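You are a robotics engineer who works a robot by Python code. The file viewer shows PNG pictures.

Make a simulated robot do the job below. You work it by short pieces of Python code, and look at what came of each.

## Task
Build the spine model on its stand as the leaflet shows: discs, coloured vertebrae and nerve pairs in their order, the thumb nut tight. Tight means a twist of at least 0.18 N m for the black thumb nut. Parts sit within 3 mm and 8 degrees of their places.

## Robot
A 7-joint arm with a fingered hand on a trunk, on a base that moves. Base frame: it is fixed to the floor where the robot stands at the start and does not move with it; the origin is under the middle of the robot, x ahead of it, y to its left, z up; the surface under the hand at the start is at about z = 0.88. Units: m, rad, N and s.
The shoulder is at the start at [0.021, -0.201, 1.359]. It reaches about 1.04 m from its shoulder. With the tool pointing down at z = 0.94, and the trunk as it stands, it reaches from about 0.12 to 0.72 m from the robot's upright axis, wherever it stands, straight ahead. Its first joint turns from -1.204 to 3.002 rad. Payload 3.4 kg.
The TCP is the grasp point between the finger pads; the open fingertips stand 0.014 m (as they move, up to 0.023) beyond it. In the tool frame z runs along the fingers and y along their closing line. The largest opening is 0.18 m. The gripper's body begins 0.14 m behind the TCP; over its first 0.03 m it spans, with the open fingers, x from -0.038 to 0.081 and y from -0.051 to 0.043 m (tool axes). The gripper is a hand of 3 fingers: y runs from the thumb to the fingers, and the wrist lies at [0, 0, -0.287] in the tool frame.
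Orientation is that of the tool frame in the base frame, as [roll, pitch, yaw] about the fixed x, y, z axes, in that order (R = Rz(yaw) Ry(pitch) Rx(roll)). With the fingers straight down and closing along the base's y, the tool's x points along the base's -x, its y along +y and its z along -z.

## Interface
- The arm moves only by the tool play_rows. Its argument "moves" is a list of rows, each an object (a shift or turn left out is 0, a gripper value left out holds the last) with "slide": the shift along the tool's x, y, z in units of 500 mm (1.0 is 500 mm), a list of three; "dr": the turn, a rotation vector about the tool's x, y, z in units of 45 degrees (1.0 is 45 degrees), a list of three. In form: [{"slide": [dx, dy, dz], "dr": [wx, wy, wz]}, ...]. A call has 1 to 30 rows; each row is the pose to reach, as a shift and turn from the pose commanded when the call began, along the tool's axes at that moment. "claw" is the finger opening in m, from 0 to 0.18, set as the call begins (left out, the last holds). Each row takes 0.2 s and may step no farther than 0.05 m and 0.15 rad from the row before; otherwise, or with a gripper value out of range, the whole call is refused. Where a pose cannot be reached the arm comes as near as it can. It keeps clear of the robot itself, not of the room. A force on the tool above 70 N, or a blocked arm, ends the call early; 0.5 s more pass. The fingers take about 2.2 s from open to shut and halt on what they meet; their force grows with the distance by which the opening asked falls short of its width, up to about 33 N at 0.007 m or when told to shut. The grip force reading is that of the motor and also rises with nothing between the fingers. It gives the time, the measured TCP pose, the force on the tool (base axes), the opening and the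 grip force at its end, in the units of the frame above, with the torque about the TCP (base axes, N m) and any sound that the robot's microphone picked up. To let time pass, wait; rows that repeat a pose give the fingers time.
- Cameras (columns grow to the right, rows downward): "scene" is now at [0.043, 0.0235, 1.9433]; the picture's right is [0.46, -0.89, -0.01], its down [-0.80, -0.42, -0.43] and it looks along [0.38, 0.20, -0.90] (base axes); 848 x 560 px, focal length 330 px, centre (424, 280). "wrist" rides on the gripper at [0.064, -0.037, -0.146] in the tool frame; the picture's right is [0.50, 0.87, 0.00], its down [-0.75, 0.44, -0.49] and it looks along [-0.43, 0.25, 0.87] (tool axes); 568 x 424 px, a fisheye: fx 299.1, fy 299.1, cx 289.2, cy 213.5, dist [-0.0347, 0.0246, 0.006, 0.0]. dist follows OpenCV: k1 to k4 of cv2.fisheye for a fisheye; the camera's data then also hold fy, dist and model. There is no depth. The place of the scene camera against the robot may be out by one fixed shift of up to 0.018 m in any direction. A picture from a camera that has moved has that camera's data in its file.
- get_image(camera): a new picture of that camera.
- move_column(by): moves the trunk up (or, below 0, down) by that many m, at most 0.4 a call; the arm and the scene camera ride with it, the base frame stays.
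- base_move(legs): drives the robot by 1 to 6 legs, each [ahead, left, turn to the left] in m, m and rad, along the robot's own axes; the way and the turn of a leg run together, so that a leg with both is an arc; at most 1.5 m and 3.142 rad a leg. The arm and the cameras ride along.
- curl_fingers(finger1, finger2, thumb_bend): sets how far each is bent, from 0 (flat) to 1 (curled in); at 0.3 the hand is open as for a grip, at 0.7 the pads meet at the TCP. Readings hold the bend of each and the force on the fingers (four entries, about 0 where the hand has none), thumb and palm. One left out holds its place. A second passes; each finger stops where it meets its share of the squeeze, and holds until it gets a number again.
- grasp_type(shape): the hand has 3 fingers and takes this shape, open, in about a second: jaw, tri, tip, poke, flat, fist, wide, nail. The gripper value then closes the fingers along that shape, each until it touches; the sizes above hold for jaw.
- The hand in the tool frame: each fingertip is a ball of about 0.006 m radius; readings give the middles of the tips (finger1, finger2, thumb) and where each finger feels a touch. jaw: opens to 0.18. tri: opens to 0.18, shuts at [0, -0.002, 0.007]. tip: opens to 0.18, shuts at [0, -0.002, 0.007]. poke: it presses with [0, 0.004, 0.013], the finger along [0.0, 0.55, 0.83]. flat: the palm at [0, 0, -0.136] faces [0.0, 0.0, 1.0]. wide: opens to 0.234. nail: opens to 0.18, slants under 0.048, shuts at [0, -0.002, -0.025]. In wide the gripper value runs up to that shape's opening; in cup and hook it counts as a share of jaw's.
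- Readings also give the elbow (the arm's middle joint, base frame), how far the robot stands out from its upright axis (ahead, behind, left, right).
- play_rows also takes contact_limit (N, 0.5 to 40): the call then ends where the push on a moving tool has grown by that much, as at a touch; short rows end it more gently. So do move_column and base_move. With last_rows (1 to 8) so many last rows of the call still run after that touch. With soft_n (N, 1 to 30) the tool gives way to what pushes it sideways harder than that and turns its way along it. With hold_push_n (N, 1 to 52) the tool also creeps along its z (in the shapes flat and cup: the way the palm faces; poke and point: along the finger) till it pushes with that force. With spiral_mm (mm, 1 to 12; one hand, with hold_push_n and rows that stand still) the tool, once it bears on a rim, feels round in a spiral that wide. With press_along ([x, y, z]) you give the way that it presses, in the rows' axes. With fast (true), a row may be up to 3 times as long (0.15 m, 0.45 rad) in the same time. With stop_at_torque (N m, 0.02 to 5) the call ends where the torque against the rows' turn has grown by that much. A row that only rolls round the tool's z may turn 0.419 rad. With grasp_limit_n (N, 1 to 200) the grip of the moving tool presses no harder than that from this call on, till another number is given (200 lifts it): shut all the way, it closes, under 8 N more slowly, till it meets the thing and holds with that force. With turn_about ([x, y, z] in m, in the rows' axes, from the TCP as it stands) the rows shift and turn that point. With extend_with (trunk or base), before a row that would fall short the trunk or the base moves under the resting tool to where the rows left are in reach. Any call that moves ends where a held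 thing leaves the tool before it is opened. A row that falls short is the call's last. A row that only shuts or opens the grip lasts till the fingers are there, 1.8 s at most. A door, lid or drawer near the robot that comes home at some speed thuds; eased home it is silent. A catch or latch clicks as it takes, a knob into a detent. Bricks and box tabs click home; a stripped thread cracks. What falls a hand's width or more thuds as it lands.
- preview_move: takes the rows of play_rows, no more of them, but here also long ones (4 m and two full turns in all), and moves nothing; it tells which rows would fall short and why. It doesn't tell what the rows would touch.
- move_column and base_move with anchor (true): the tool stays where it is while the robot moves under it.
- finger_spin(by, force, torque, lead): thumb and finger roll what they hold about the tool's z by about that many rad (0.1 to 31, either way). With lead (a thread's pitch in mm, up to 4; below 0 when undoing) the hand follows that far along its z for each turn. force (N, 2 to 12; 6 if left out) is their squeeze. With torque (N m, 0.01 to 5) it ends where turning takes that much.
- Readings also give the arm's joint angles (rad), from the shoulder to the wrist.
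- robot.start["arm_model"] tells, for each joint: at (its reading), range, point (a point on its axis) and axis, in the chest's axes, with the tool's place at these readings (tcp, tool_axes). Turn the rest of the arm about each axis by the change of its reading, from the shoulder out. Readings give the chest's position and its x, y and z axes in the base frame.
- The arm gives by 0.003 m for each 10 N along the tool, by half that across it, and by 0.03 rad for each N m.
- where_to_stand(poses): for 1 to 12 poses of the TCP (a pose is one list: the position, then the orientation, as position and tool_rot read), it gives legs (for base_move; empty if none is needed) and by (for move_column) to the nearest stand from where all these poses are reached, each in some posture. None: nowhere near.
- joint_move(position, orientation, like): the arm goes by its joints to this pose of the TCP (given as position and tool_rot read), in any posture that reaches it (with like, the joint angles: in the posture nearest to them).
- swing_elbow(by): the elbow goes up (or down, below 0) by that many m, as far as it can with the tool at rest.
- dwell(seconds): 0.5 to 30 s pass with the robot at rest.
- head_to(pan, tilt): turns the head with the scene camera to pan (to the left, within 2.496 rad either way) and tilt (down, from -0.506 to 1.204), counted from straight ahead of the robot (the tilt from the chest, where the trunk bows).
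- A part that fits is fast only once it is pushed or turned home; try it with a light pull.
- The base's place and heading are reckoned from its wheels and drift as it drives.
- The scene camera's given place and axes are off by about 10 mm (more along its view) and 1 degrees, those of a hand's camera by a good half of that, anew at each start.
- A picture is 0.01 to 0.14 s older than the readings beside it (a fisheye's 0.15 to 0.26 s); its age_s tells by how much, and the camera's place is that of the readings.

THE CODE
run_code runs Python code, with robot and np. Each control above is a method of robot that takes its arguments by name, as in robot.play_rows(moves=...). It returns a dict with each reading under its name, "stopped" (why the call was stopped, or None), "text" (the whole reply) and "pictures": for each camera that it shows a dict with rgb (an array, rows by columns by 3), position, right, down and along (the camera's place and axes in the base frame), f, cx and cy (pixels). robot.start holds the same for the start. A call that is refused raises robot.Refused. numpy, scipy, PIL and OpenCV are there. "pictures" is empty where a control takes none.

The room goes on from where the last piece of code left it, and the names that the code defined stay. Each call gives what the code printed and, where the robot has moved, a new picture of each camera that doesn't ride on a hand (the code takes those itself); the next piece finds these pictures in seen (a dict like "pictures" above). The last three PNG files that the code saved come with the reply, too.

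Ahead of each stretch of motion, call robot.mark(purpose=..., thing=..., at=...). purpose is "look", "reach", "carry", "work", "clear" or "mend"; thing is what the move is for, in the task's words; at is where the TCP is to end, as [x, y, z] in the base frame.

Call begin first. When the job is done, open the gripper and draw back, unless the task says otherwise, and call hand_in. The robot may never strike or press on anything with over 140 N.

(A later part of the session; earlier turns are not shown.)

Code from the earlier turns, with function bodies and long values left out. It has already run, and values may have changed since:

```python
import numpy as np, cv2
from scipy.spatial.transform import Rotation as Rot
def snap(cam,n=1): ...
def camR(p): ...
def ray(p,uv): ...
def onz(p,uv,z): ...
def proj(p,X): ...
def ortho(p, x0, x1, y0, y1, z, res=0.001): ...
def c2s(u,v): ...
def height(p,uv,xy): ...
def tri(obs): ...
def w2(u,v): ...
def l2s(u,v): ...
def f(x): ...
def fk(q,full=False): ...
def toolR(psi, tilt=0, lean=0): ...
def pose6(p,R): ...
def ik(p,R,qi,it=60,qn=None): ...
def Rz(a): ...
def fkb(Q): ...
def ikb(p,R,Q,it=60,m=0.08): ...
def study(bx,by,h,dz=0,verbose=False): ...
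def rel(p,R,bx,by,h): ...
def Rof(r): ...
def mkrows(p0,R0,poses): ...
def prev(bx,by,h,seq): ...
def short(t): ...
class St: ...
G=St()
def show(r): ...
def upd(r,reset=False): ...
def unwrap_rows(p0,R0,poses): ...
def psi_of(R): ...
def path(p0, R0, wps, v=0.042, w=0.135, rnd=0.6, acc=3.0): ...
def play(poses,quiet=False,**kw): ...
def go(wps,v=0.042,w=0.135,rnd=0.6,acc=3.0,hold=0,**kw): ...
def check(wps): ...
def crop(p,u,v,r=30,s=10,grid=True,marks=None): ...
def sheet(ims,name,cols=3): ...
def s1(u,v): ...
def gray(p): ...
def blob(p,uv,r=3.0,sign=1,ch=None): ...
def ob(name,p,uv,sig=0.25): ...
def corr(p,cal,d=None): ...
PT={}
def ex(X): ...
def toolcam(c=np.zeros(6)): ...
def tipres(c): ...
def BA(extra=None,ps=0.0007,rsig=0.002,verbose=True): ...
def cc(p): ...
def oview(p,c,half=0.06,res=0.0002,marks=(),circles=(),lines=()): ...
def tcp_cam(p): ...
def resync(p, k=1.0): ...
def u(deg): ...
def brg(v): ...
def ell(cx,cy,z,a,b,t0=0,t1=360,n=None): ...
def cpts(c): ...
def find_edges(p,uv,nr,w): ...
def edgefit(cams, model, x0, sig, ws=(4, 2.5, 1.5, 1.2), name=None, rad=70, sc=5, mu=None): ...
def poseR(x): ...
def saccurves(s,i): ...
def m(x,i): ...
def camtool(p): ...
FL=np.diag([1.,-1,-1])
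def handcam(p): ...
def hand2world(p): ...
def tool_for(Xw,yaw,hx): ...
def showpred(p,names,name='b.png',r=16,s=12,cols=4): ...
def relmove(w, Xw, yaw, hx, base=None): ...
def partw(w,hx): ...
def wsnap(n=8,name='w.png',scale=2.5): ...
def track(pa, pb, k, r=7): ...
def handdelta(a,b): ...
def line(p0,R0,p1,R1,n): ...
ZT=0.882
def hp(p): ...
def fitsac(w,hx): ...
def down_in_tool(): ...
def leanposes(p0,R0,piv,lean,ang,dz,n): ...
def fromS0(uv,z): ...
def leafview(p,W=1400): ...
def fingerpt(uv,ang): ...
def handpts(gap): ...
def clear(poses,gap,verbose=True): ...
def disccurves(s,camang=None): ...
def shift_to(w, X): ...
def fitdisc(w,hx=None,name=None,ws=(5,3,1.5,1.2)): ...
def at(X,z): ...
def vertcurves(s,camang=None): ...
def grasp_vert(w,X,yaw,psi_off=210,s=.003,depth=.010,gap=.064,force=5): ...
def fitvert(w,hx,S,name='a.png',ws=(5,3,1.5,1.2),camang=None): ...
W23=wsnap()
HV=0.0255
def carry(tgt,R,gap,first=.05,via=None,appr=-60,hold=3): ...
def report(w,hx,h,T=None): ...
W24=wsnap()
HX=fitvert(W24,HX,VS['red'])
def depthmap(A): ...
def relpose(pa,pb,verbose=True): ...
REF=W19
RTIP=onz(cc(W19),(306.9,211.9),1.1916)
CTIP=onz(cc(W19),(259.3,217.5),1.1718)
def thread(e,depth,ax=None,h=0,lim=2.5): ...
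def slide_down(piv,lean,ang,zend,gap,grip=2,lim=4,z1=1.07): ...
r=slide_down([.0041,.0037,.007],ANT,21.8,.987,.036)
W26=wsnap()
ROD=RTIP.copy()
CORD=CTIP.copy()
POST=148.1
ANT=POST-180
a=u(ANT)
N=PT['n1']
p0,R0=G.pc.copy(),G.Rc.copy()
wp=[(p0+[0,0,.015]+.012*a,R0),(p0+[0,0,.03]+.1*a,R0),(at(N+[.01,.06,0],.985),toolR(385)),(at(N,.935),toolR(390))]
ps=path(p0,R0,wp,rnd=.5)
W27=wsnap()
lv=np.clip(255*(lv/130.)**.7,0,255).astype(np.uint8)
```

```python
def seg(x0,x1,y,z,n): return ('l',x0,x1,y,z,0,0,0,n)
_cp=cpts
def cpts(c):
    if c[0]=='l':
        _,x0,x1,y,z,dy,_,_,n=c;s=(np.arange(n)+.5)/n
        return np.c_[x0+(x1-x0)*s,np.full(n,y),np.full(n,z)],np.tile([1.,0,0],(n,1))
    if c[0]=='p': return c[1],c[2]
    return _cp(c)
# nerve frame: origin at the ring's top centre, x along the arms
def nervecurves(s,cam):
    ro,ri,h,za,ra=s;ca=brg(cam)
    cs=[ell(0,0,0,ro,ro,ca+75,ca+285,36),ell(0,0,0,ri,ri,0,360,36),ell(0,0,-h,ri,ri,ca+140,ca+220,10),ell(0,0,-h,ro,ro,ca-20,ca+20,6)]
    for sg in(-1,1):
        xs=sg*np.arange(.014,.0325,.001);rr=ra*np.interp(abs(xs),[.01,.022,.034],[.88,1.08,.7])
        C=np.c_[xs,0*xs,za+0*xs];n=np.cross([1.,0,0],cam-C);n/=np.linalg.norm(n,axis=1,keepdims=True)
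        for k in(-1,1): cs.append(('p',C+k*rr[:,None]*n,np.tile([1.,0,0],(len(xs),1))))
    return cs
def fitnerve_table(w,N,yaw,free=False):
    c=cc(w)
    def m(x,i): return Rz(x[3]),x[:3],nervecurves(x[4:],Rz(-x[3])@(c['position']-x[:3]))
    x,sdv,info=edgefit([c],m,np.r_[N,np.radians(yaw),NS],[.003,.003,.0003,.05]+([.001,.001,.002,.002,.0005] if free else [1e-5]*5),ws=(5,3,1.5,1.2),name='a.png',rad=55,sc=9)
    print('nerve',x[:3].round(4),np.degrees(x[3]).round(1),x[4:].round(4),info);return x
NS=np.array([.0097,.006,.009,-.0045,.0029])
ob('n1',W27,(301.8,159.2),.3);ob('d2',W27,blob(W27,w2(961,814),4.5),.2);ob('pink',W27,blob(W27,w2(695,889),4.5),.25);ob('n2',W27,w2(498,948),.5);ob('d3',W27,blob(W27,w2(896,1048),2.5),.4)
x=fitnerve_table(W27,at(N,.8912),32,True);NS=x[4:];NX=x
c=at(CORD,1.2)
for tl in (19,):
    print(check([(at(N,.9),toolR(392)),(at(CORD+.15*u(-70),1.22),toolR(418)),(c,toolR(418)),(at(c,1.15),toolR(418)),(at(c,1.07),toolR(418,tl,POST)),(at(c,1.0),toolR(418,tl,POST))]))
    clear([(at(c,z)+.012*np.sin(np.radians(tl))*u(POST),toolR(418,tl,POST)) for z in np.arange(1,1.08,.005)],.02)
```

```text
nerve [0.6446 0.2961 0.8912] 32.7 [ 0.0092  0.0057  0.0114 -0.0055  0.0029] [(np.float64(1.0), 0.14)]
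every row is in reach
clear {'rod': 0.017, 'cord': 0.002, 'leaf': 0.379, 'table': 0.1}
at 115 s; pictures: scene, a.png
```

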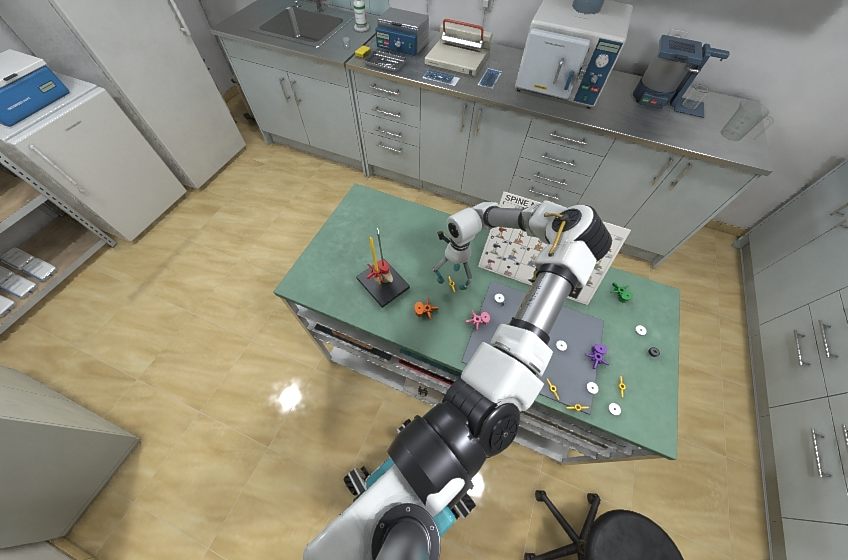

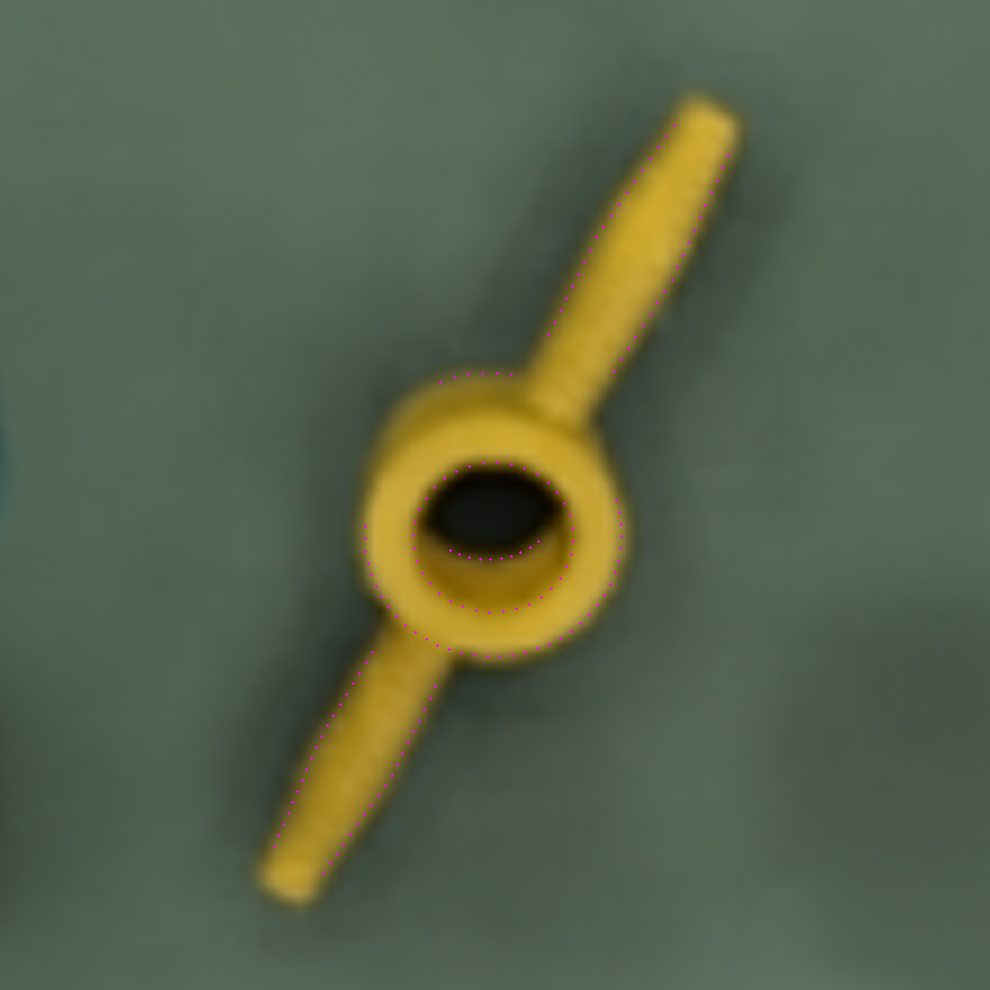

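```python
x=fitnerve_table(W27,at(N,.8927),32.7,True);NS=x[4:];NX=x
def grasp_flat(w,X,psi,zs,gap,force,touch=True):
    g=shift_to(w,[X[0],X[1],zs+.0128]);R=toolR(psi)@(hand2world(w)[0]@FL).T@w['cmd'][1]
    H=G.pc[2]-g[2];ps=path(G.pc,G.Rc,[(g+[0,0,.012],R)],v=.02,acc=2)+[(g+[0,0,dz],R) for dz in(.005,.0015,0,0)]
    r=play(ps,claw=gap);print(r['finger forces'])
    r=play([(G.pc,G.Rc)]*2,claw=0.0,grasp_limit_n=force);print(r['finger forces'],r['fingertips'],r.get('touch'));return r
def fitnerve(w,hx,name='a.png',ws=(5,3,1.5,1.2)):
    c=handcam(w)
    def m(x,i): return poseR(x),x[:3],nervecurves(NS,poseR(x).T@(c['position']-x[:3]))
    x,sdv,info=edgefit([c],m,hx,[.003,.003,.0015,.08,.08,.08],ws=ws,name=name,rad=60,sc=8)
    print('nerve',(x[:3]*1000).round(1),np.degrees(x[3:]).round(1),np.degrees(sdv[3:]).round(1),info);return x
yaw=np.degrees(NX[3])
r=grasp_flat(W27,NX[:3]-.0005*u(yaw+90),yaw+360,ZT,.038,3)
W28=wsnap();HX=fitnerve(W28,np.array([0,0,-.002,0,0,0]))
```

```text
nerve [0.6448 0.2966 0.8927] 32.7 [ 0.0091  0.0057  0.0114 -0.0055  0.0028] [(np.float64(1.0), 0.14)]
t 116.3 p [0.6457, 0.298, 0.8948] psi 32.4 z [ 0.0014 -0.0022 -1.    ] F [0.3, -0.5, 3.2] T [-0.03, -0.04, 0.0] gap 0.0376 0.0 stop None
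[2.6, 0.0, 0.1, 0.0, 0.0, 0.0]
t 117.9 p [0.6444, 0.2983, 0.8942] psi 32.5 z [-3.0e-04 -3.3e-03 -1.0e+00] F [0.4, 0.8, 2.7] T [-0.01, -0.01, -0.03] gap 0.0158 3.0 stop None
[4.6, 4.5, 0.0, 0.0, 3.7, 0.1] [[0.011, 0.0074, 0.0074], [-0.0105, 0.0064, 0.0066], [0.0004, -0.0145, 0.0068]] [[0.0086, 0.0053, 0.0102], [-0.0101, 0.0037, 0.0095], [0.0001, -0.0107, 0.0064]]
nerve [-0.7  0.9 -2.5] [-0.3  1.  -0.6] [0.5 0.4 0.1] [(np.float64(0.83), 0.18)]
at 118 s; pictures: scene, w.png, a.png
```

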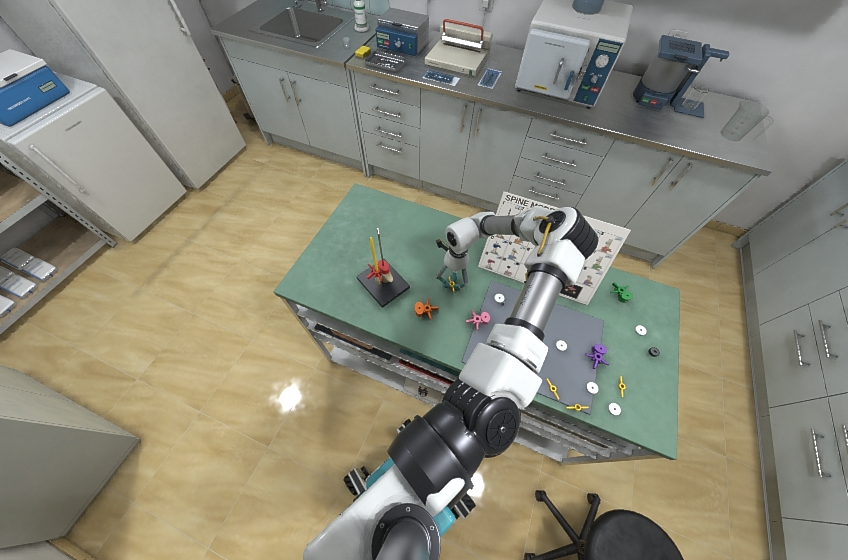

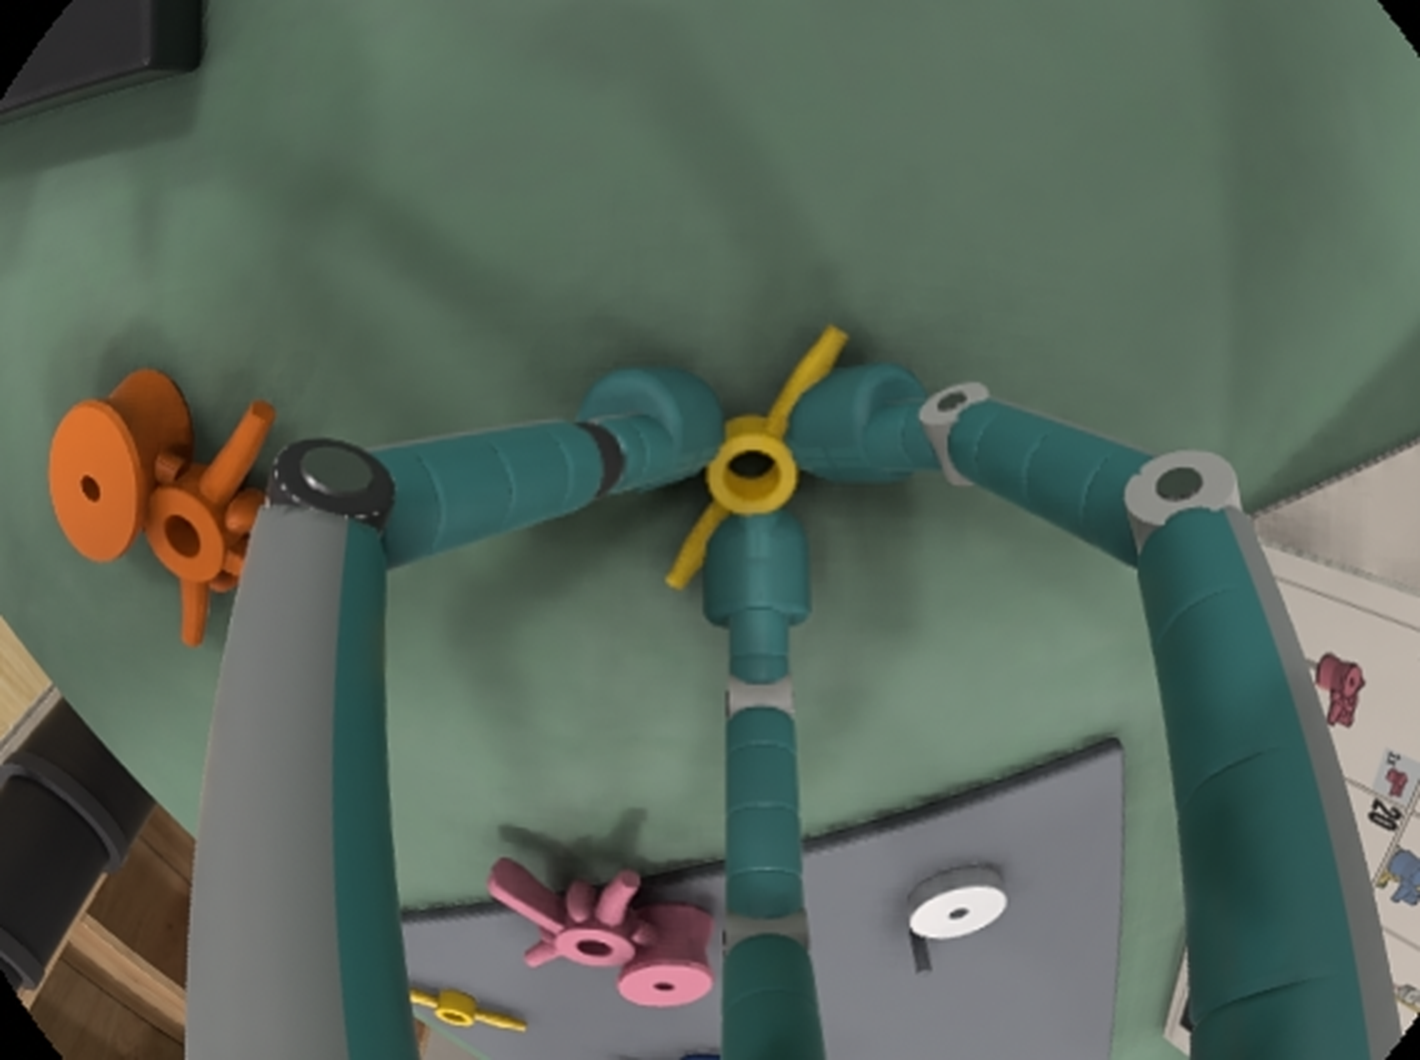

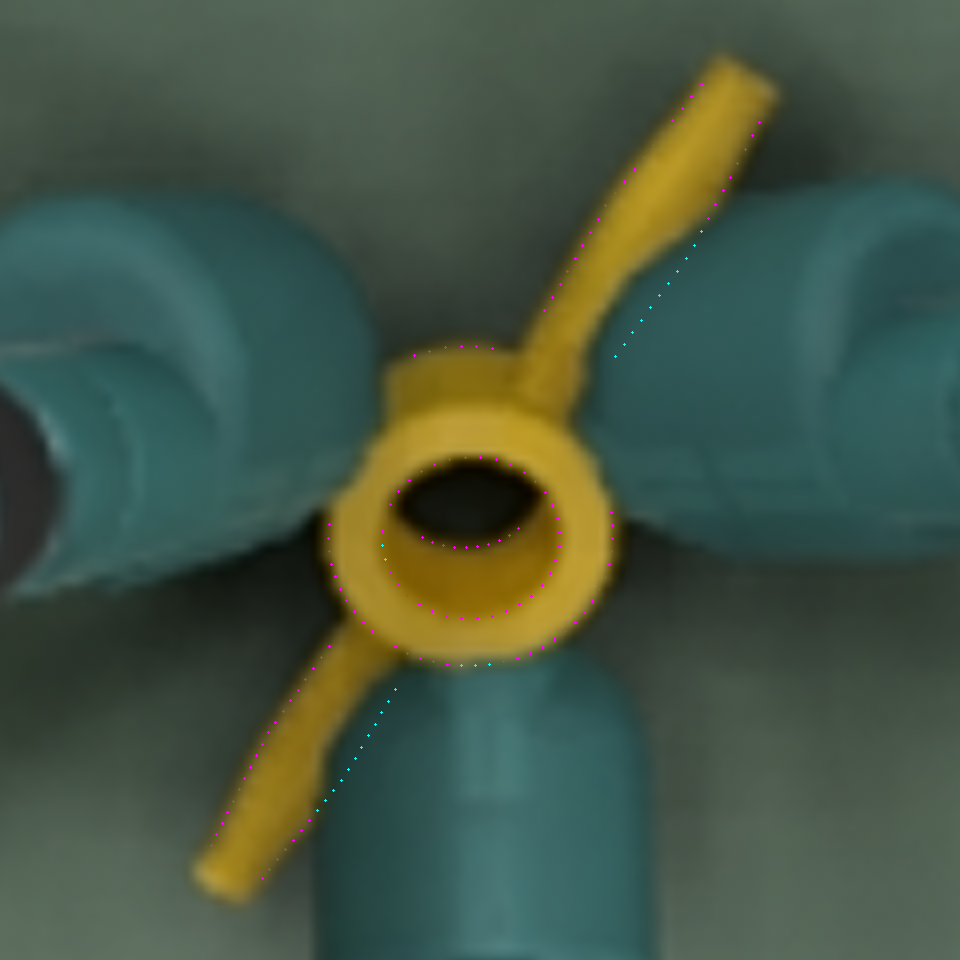

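```python
HN=0.011
def carry_nerve(hx,appr=-70,via=None,flip=False):
    tgt,R=tool_for(CTIP+[0,0,HN+.004],POST-90+(180 if flip else 0),np.r_[hx[:3],0,0,hx[5]])
    p0=G.pc.copy();wp=[(p0+[0,0,.05],G.Rc)]+(via or [])+[(at(ROD+.15*u(appr),1.215),R),(at(tgt+.025*u(appr),1.228),R),(at(tgt,1.215),R),(tgt,R)]
    ps=path(p0,G.Rc,wp,rnd=.35);c=clear(ps,.016);t=check(wp);print(t,len(ps));assert c>.004 and t.startswith('every')
    return play(ps+[ps[-1]]*3)
robot.mark(purpose='carry',thing='nerve pair 1',at=[float(CTIP[0]),float(CTIP[1]),1.0])
carry_nerve(HX)
W29=wsnap();HX=fitnerve(W29,HX);relpose(REF,W29);e=report(W29,HX,HN,CTIP)
PT['RT']=RTIP;PT['CT']=CTIP
showpred(W29,['RT','CT','pB','pC','pD','pA'],cols=3)
```

```text
clear {'rod': 0.011, 'cord': 0.009, 'leaf': 0.106, 'table': 0.007}
every row is in reach 16
t 121.8 p [0.5592, 0.5527, 1.1911] psi 58.3 z [-1.4e-03  8.0e-04 -1.0e+00] F [-0.1, -0.4, 0.3] T [0.0, -0.03, -0.02] gap 0.0149 3.2 stop None
nerve [-0.6  0.8 -2.6] [ 1.4  1.8 -1.8] [0.5 0.5 0.2] [(np.float64(0.82), 0.2)]
relpose n 43 23 med 0.67 0.27 d [-1.9  0.1 -2.4  2.7  1.4 -1.8] sd [0.58 1.04 0.72 0.88 0.44 0.47]
offset [ 1.76 -0.51  4.2 ] axis [0.04  0.017 0.999] yaw 56.3 hand-cmd [ 2.1 -0.3  0.3]
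RT [342.7 217.2]; CT [295.9 177.9]; pB [311.6 174.2]; pC [369.1  87.4]; pD [290.9  40.6]; pA [238.2 134.5];
at 122 s; pictures: scene, w.png, a.png, b.png
```

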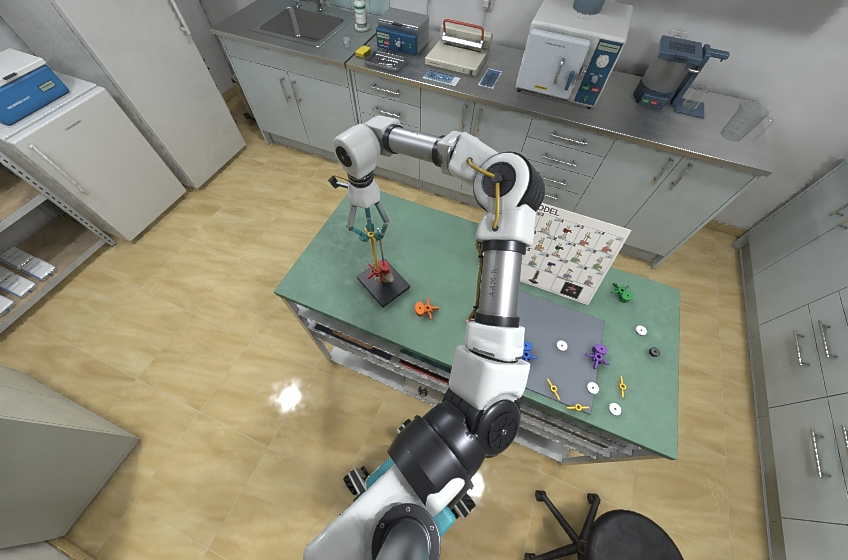

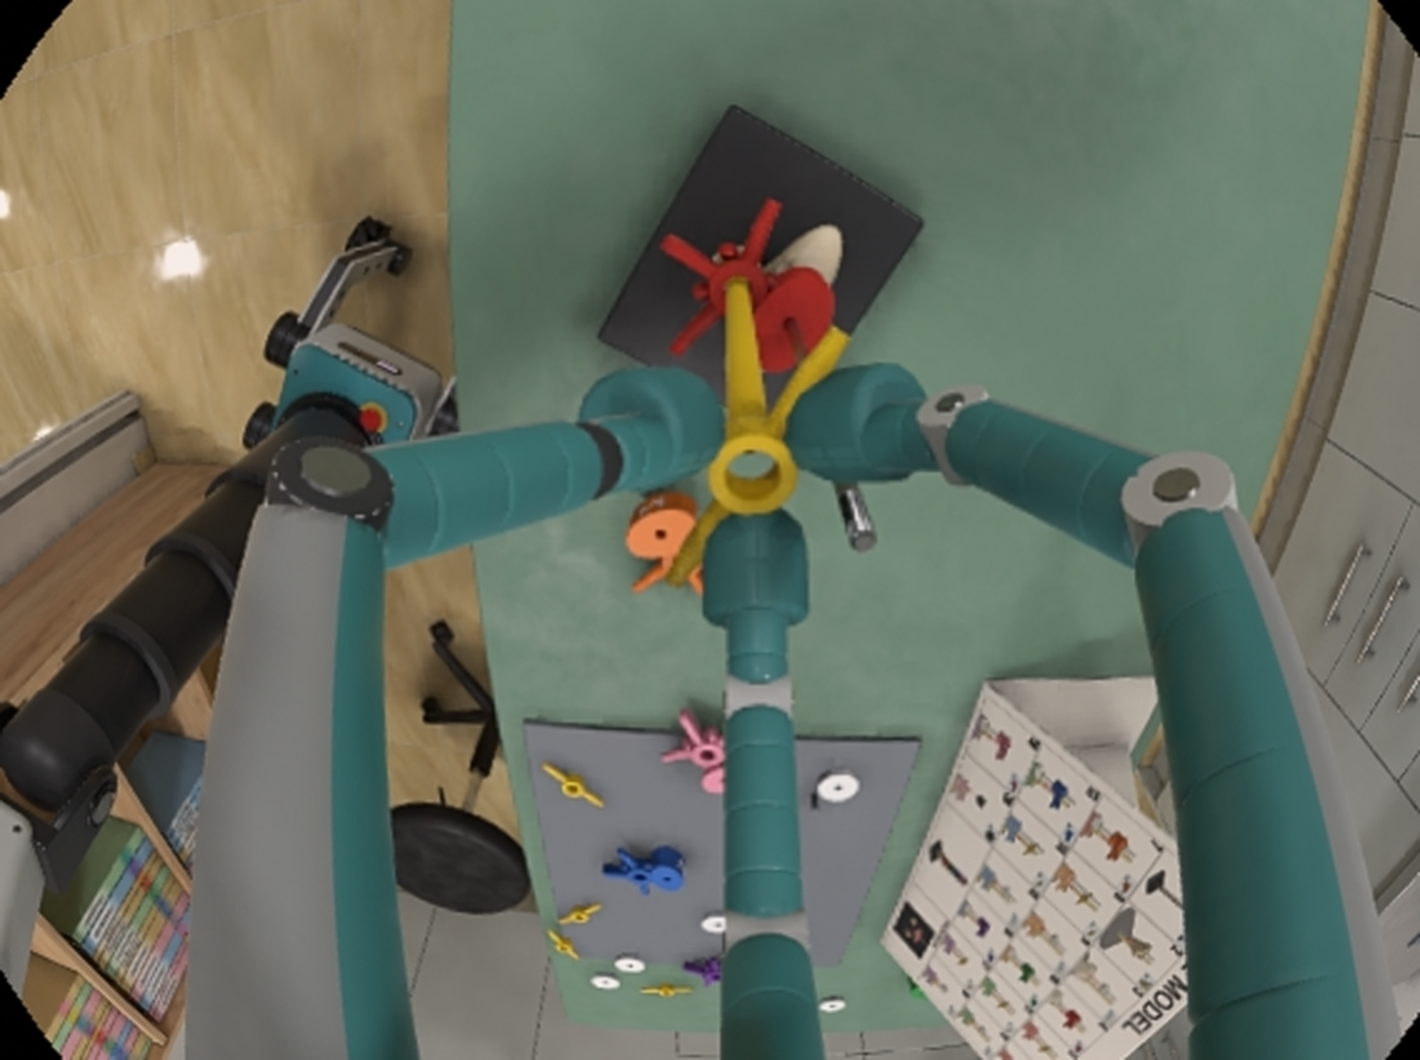

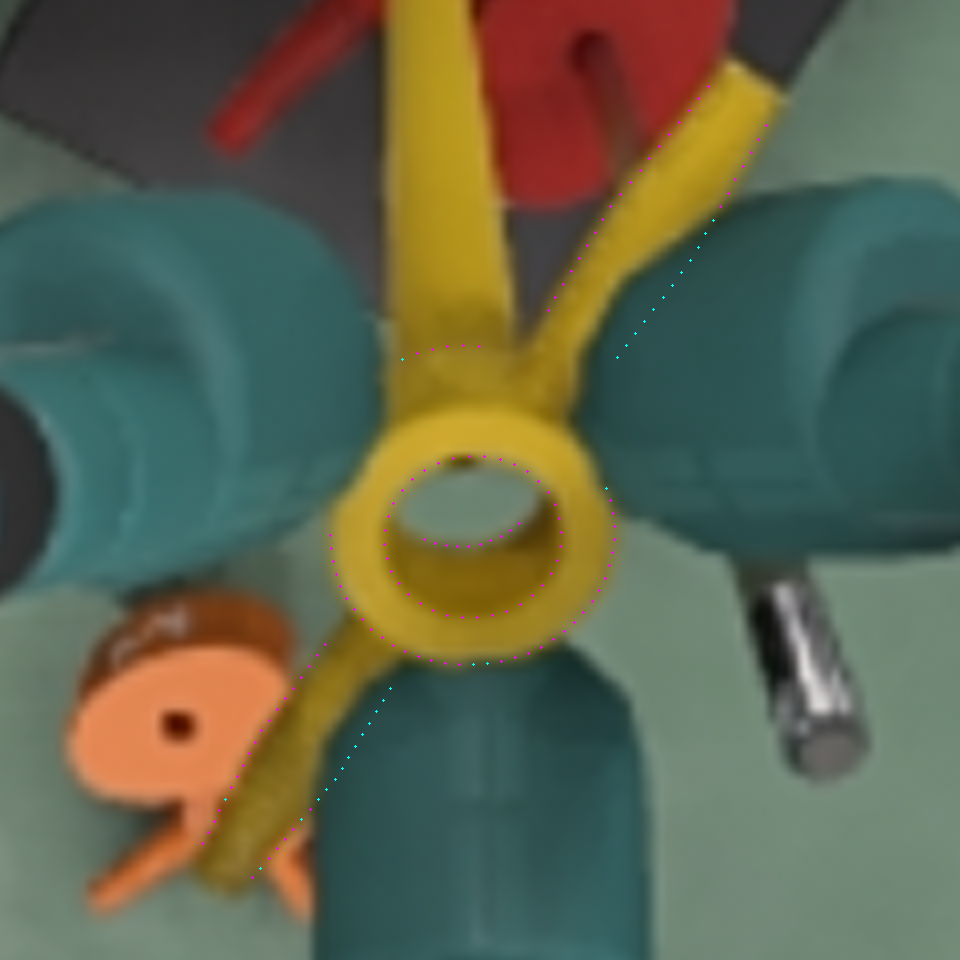

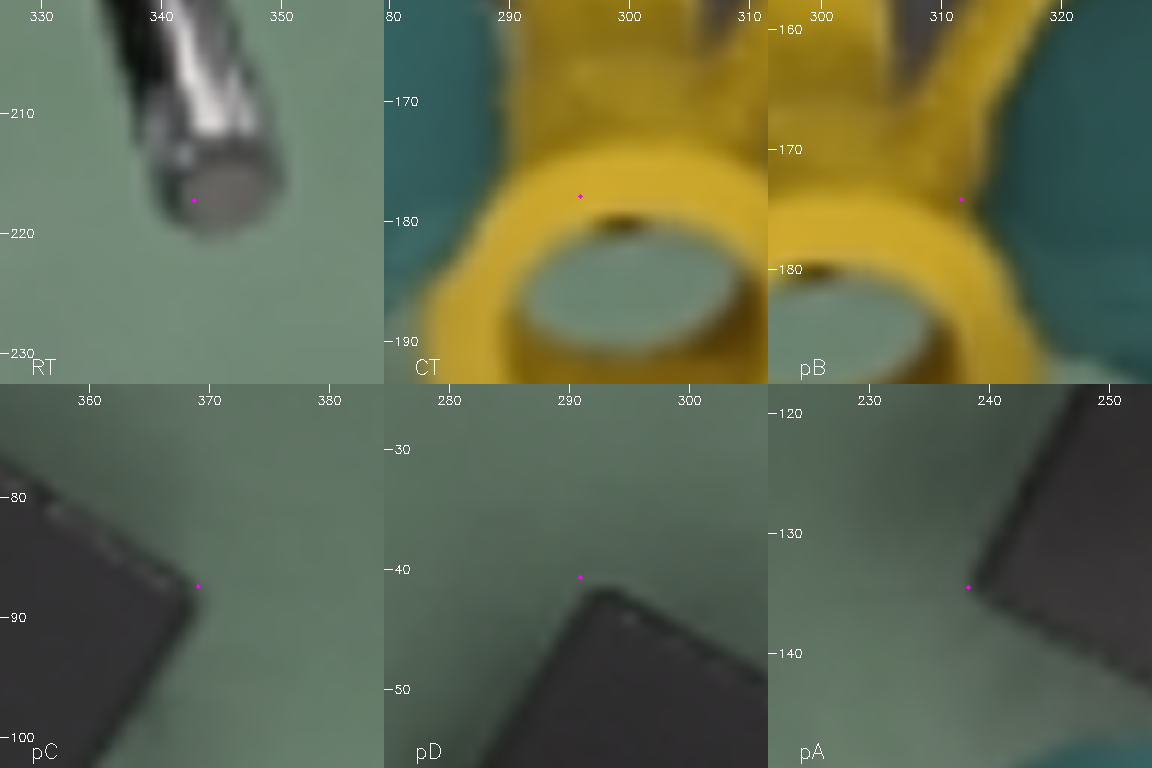

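```python
def pin(w,X,uv):
    # shift picture w's camera sideways so that the known point X falls on uv
    dlt=X-onz(cc(w),uv,X[2]);w['d']=w.get('d',np.zeros(6))+np.r_[0,0,0,dlt];print('pin',(dlt*1000).round(2))
pin(W29,RTIP,(345.4,217.0));e=report(W29,HX,HN,CTIP);print(proj(cc(W29),CTIP))
G.yfix=POST-90-brg(partw(W29,HX)[1][:,0])
r=thread(e,.03);print(r['finger forces'])
W30=wsnap();hx=fitnerve(W30,HX)
```

```text
pin [-1.46 -0.07  0.  ]
offset [ 0.31 -0.58  4.2 ] axis [0.04  0.017 0.999] yaw 56.3 hand-cmd [ 0.6 -0.4  0.3]
[298.46629163 177.68502365]
t 124.5 p [0.5579, 0.5524, 1.1559] psi 58.3 z [-1.4e-03  8.0e-04 -1.0e+00] F [-0.3, -0.8, 0.0] T [0.0, -0.03, 0.0] gap 0.0149 3.0 stop None
[2.9, 2.7, 0.1, 0.1, 3.4, 0.0]
nerve [ 0.1  1.5 -1.3] [-0.5  4.  -2. ] [0.7 0.8 0.2] [(np.float64(0.62), 0.24)]
at 124 s; pictures: scene, w.png, a.png
```

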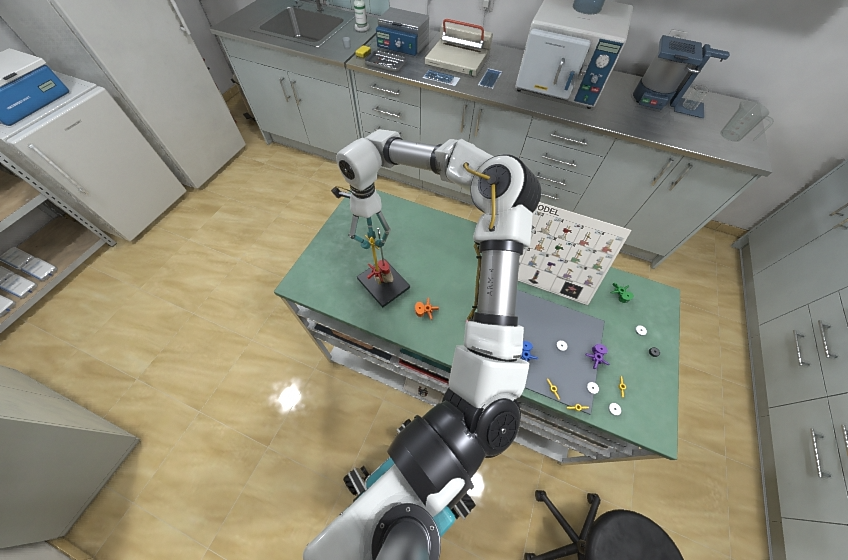

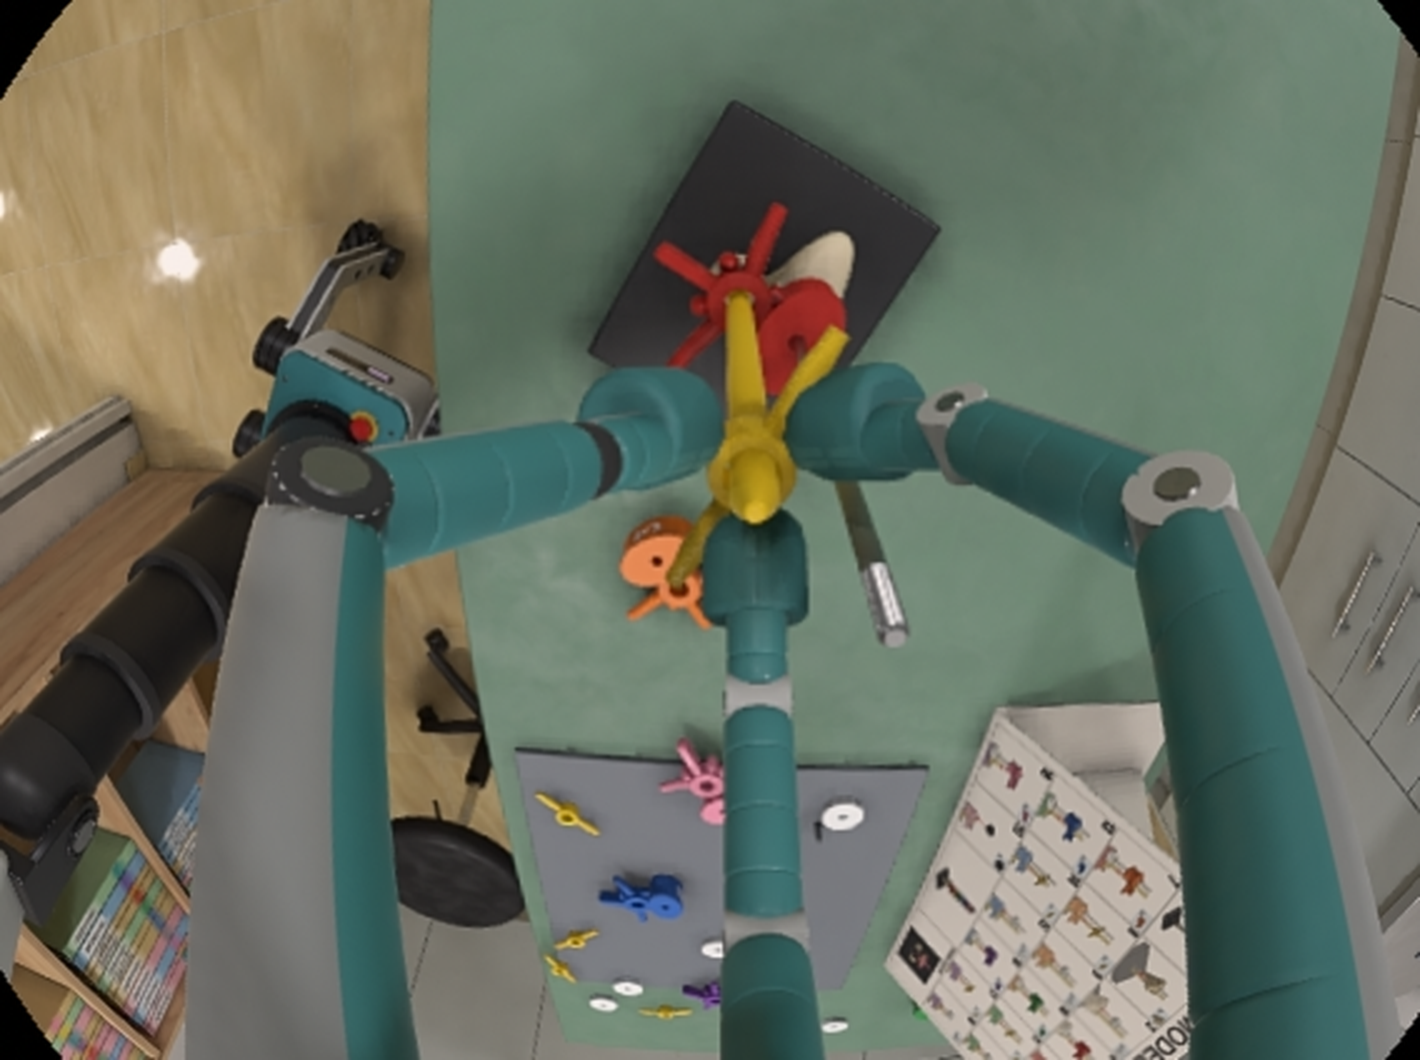

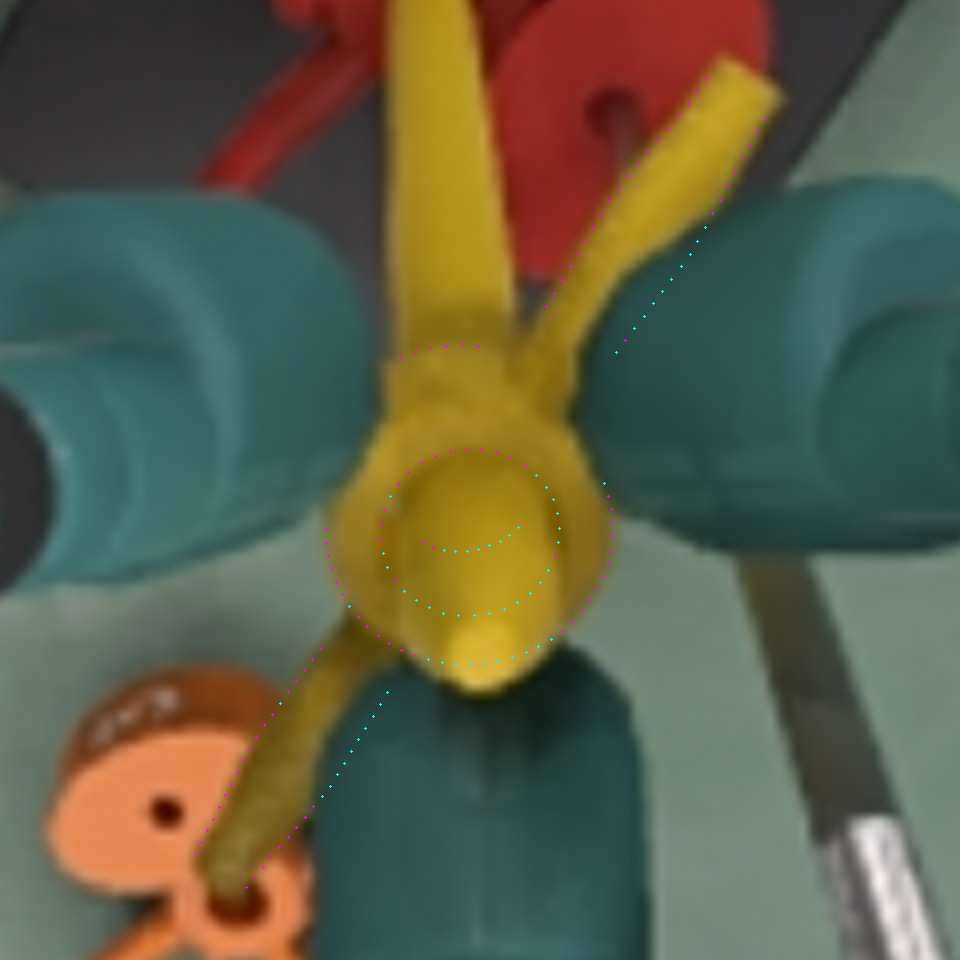

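```python
def leanposes(p0,R0,piv,lean,ang,dz,n,yaw=0):
    c=p0+R0@np.array(piv);l=np.radians(lean);k=np.array([-np.sin(l),np.cos(l),0]);out=[]
    for i in range(1,n+1):
        s=i/n;s=s*s*(3-2*s)*.5+.5*s;Q=Rot.from_rotvec(k*np.radians(ang)*s).as_matrix()@Rz(np.radians(yaw)*s)
        out.append((c+[0,0,dz*s]+Q@(p0-c),Q@R0))
    return out
def slide_down(piv,lean,ang,zend,gap,grip=2,lim=4,z1=1.07,yaw=0):
    ps=leanposes(G.pc,G.Rc,piv,lean,ang,z1-G.pc[2],12,yaw);pe,Re=ps[-1];D=pe[2]-zend
    zs=list(np.arange(.012,D-.012,.012))+[z for z in (D-.009,D-.006,D-.003,D) if z>0]
    ps+=[(pe-[0,0,z],Re) for z in zs]
    c=clear(ps,gap);t=check([ps[5],ps[11],ps[-1]]);print(t);assert t.startswith('every')
    r=play(ps,contact_limit=lim,grasp_limit_n=grip);print(r['finger forces'],r['fingertips']);return r
r=slide_down([-.0005,-.0008,.0078],POST,20,1.0,.016,lim=3,z1=1.06,yaw=1.8)
W31=wsnap();sheet([crop(W31,303,180,70,8)],'a.png')
```

```text
clear {'rod': 0.01, 'cord': 0.002, 'leaf': 0.38, 'table': 0.101}
every row is in reach
time_s: 131.6
position: [0.5545, 0.5533, 1.0062]
tool_rot: [2.791, 0.016, 1.051]
ft_force: [0.1, 0.0, 0.9]
wrist_torque: [0.01, 0.02, 0.03]
finger_gap: 0.0171
finger_force: 2.0
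shape: jaw
bend: [0.67, 0.67, 0.66]
finger forces: [2.4, 1.7, 0.0, 0.1, 4.7, 0.0]
fingertips: [[0.0117, 0.0063, 0.0071], [-0.0116, 0.007, 0.007], [0.0004, -0.0145, 0.0068]]
touch: [[0.0093, 0.0037, 0.0065], [-0.008, 0.0043, 0.0073], [0.001, -0.0122, 0.0094]]
joint angles: [-1.093, 2.545, 0.548, 1.412, -1.319, 1.15, -1.019]
elbow: [0.4603, 0.3099, 1.4805]
joints allow a turn about the tool's z of: [4.014, -1.92]
trunk travel left (down, up): [-0.462, 0.081]
robot x, y, heading: [-0.0567, 0.2534, 1.008]
stands out: [0.675, 0.284, 0.259, 0.493]
chest position: [-0.0473, 0.2533, 1.3562]
chest axes: [[0.5309, 0.8474, -0.0065], [-0.8474, 0.531, 0.0042], [0.007, 0.0033, 1.0]]
head pan, tilt: [-0.719, 1.051]
stopped in row 19: the force on the tool changed by as much as was asked; the commanded pose now lies on the row's line, as far along as the tool got
t 131.6 p [0.5545, 0.5533, 1.0062] psi 60.2 z [ 0.2906 -0.1836 -0.939 ] F [0.1, 0.0, 0.9] T [0.01, 0.02, 0.03] gap 0.0171 2.0 stop stopped in row 19: the force on the tool changed by as much as was asked; the commanded pose now lies on the row's line, as far along as the tool got
[2.4, 1.7, 0.0, 0.1, 4.7, 0.0] [[0.0117, 0.0063, 0.0071], [-0.0116, 0.007, 0.007], [0.0004, -0.0145, 0.0068]]
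at 132 s; pictures: scene, w.png, a.png
```

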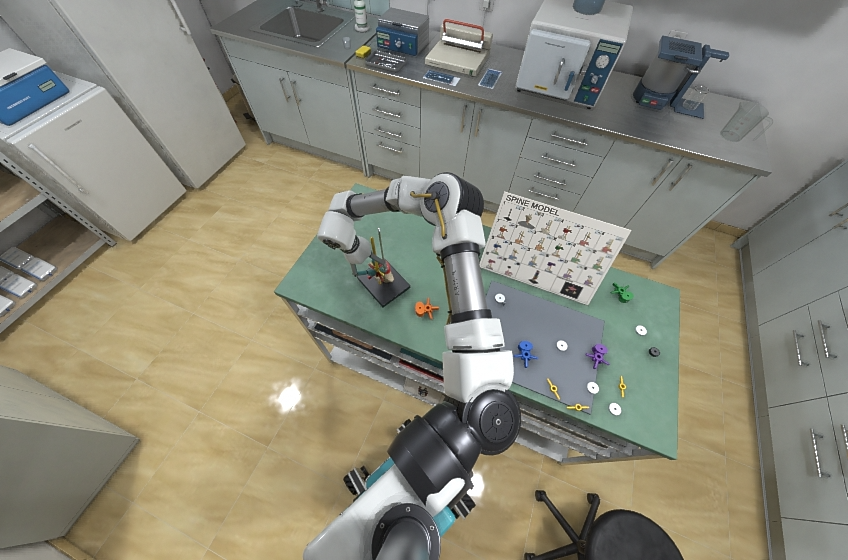

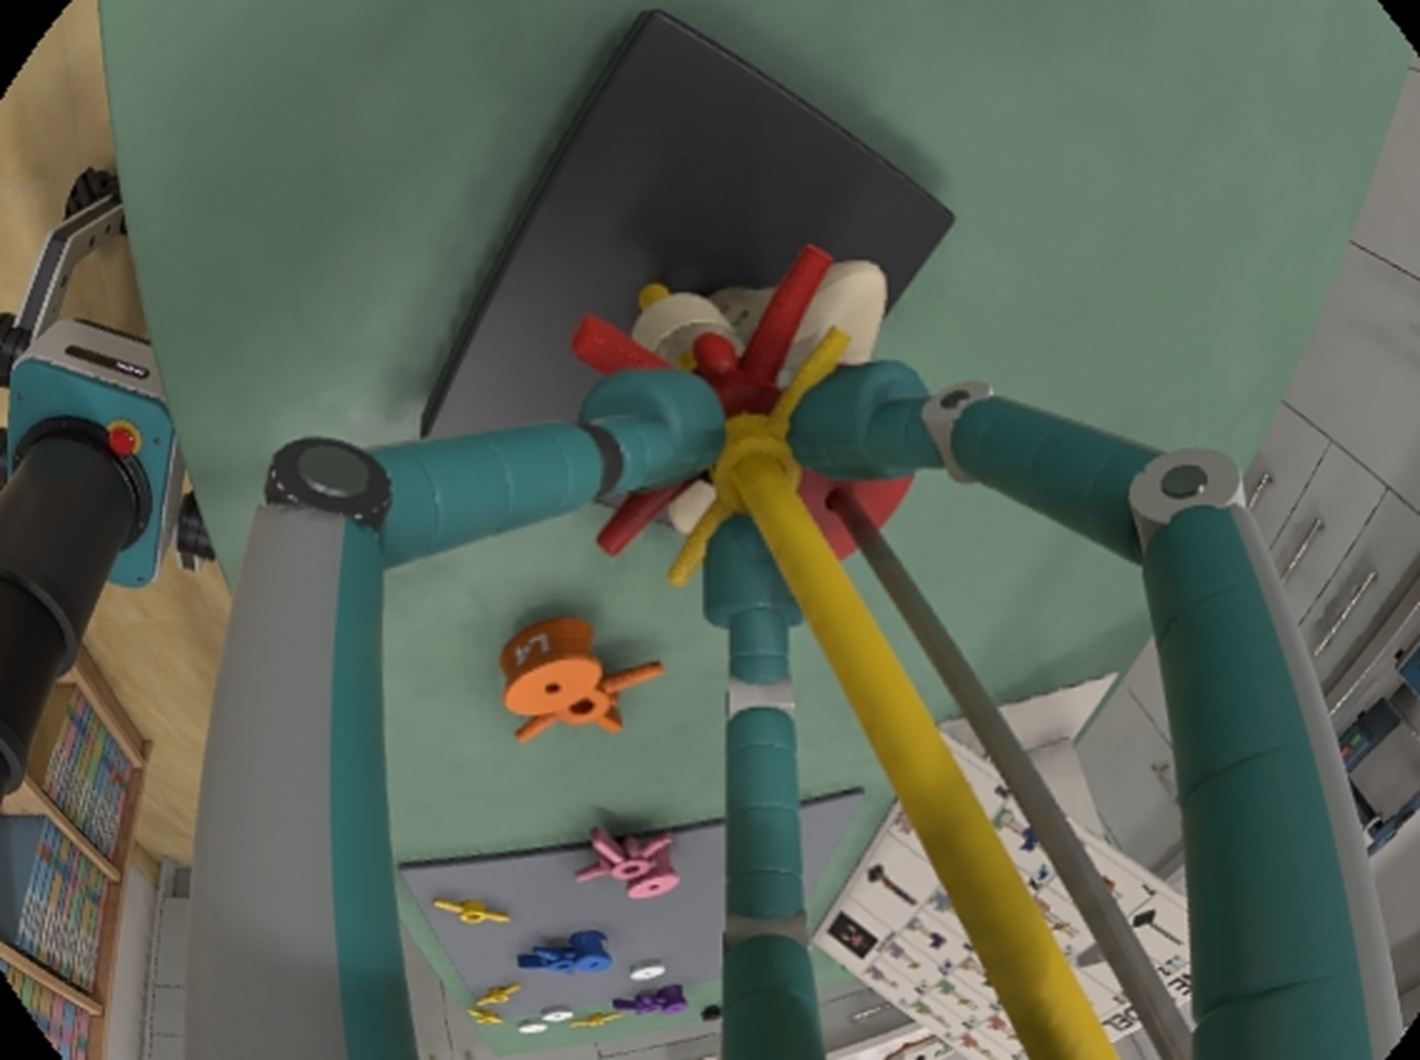

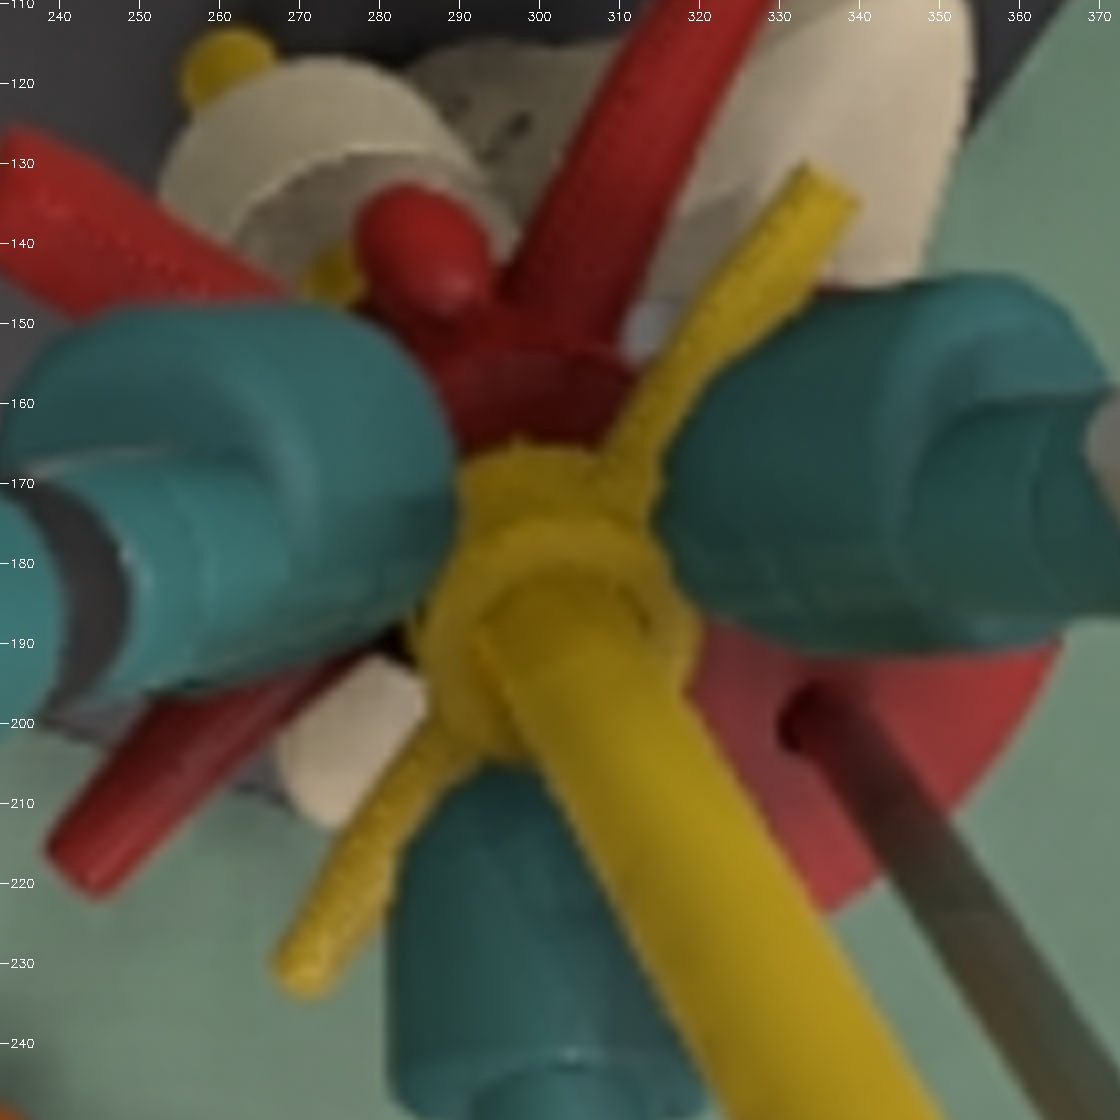

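```python
p0,R0=G.pc.copy(),G.Rc.copy()
robot.mark(purpose='clear',thing='nerve pair 1',at=[float(p0[0]),float(p0[1]),1.22])
play([(p0+[0,0,z],R0) for z in (.0005,.001,.003,.008,.02,.035,.045)],claw=0.036)
W32=wsnap()
def nervecheck(w,ztop,name='a.png'):
    c=cc(w);y0=np.radians(POST-90)
    def m(x,i):
        R=poseR(x);cs=nervecurves(NS,R.T@(c['position']-x[:3]));return R,x[:3],[cs[0]]+cs[3:]
    x,sdv,info=edgefit([c],m,np.r_[at(CORD,ztop),0,0,y0],[.001,.001,.003,.01,.01,.1],ws=(6,4,2,1.2),name=name,rad=55,sc=9)
    print('nerve at',((x[:3]-at(CORD,ztop))*1000).round(1),'turn %.1f'%(np.degrees(x[5])-POST+90),info);return x
nervecheck(W32,.999)
```

```text
t 134.3 p [0.554, 0.5542, 1.0503] psi 60.2 z [ 0.2911 -0.1828 -0.9391] F [0.0, 0.1, -0.5] T [0.03, 0.0, 0.04] gap 0.0344 0.1 stop None
nerve at [ 0.7 -1.4  3.6] turn 6.3 [(np.float64(0.41), 0.29)]
at 134 s; pictures: scene, w.png, a.png
```

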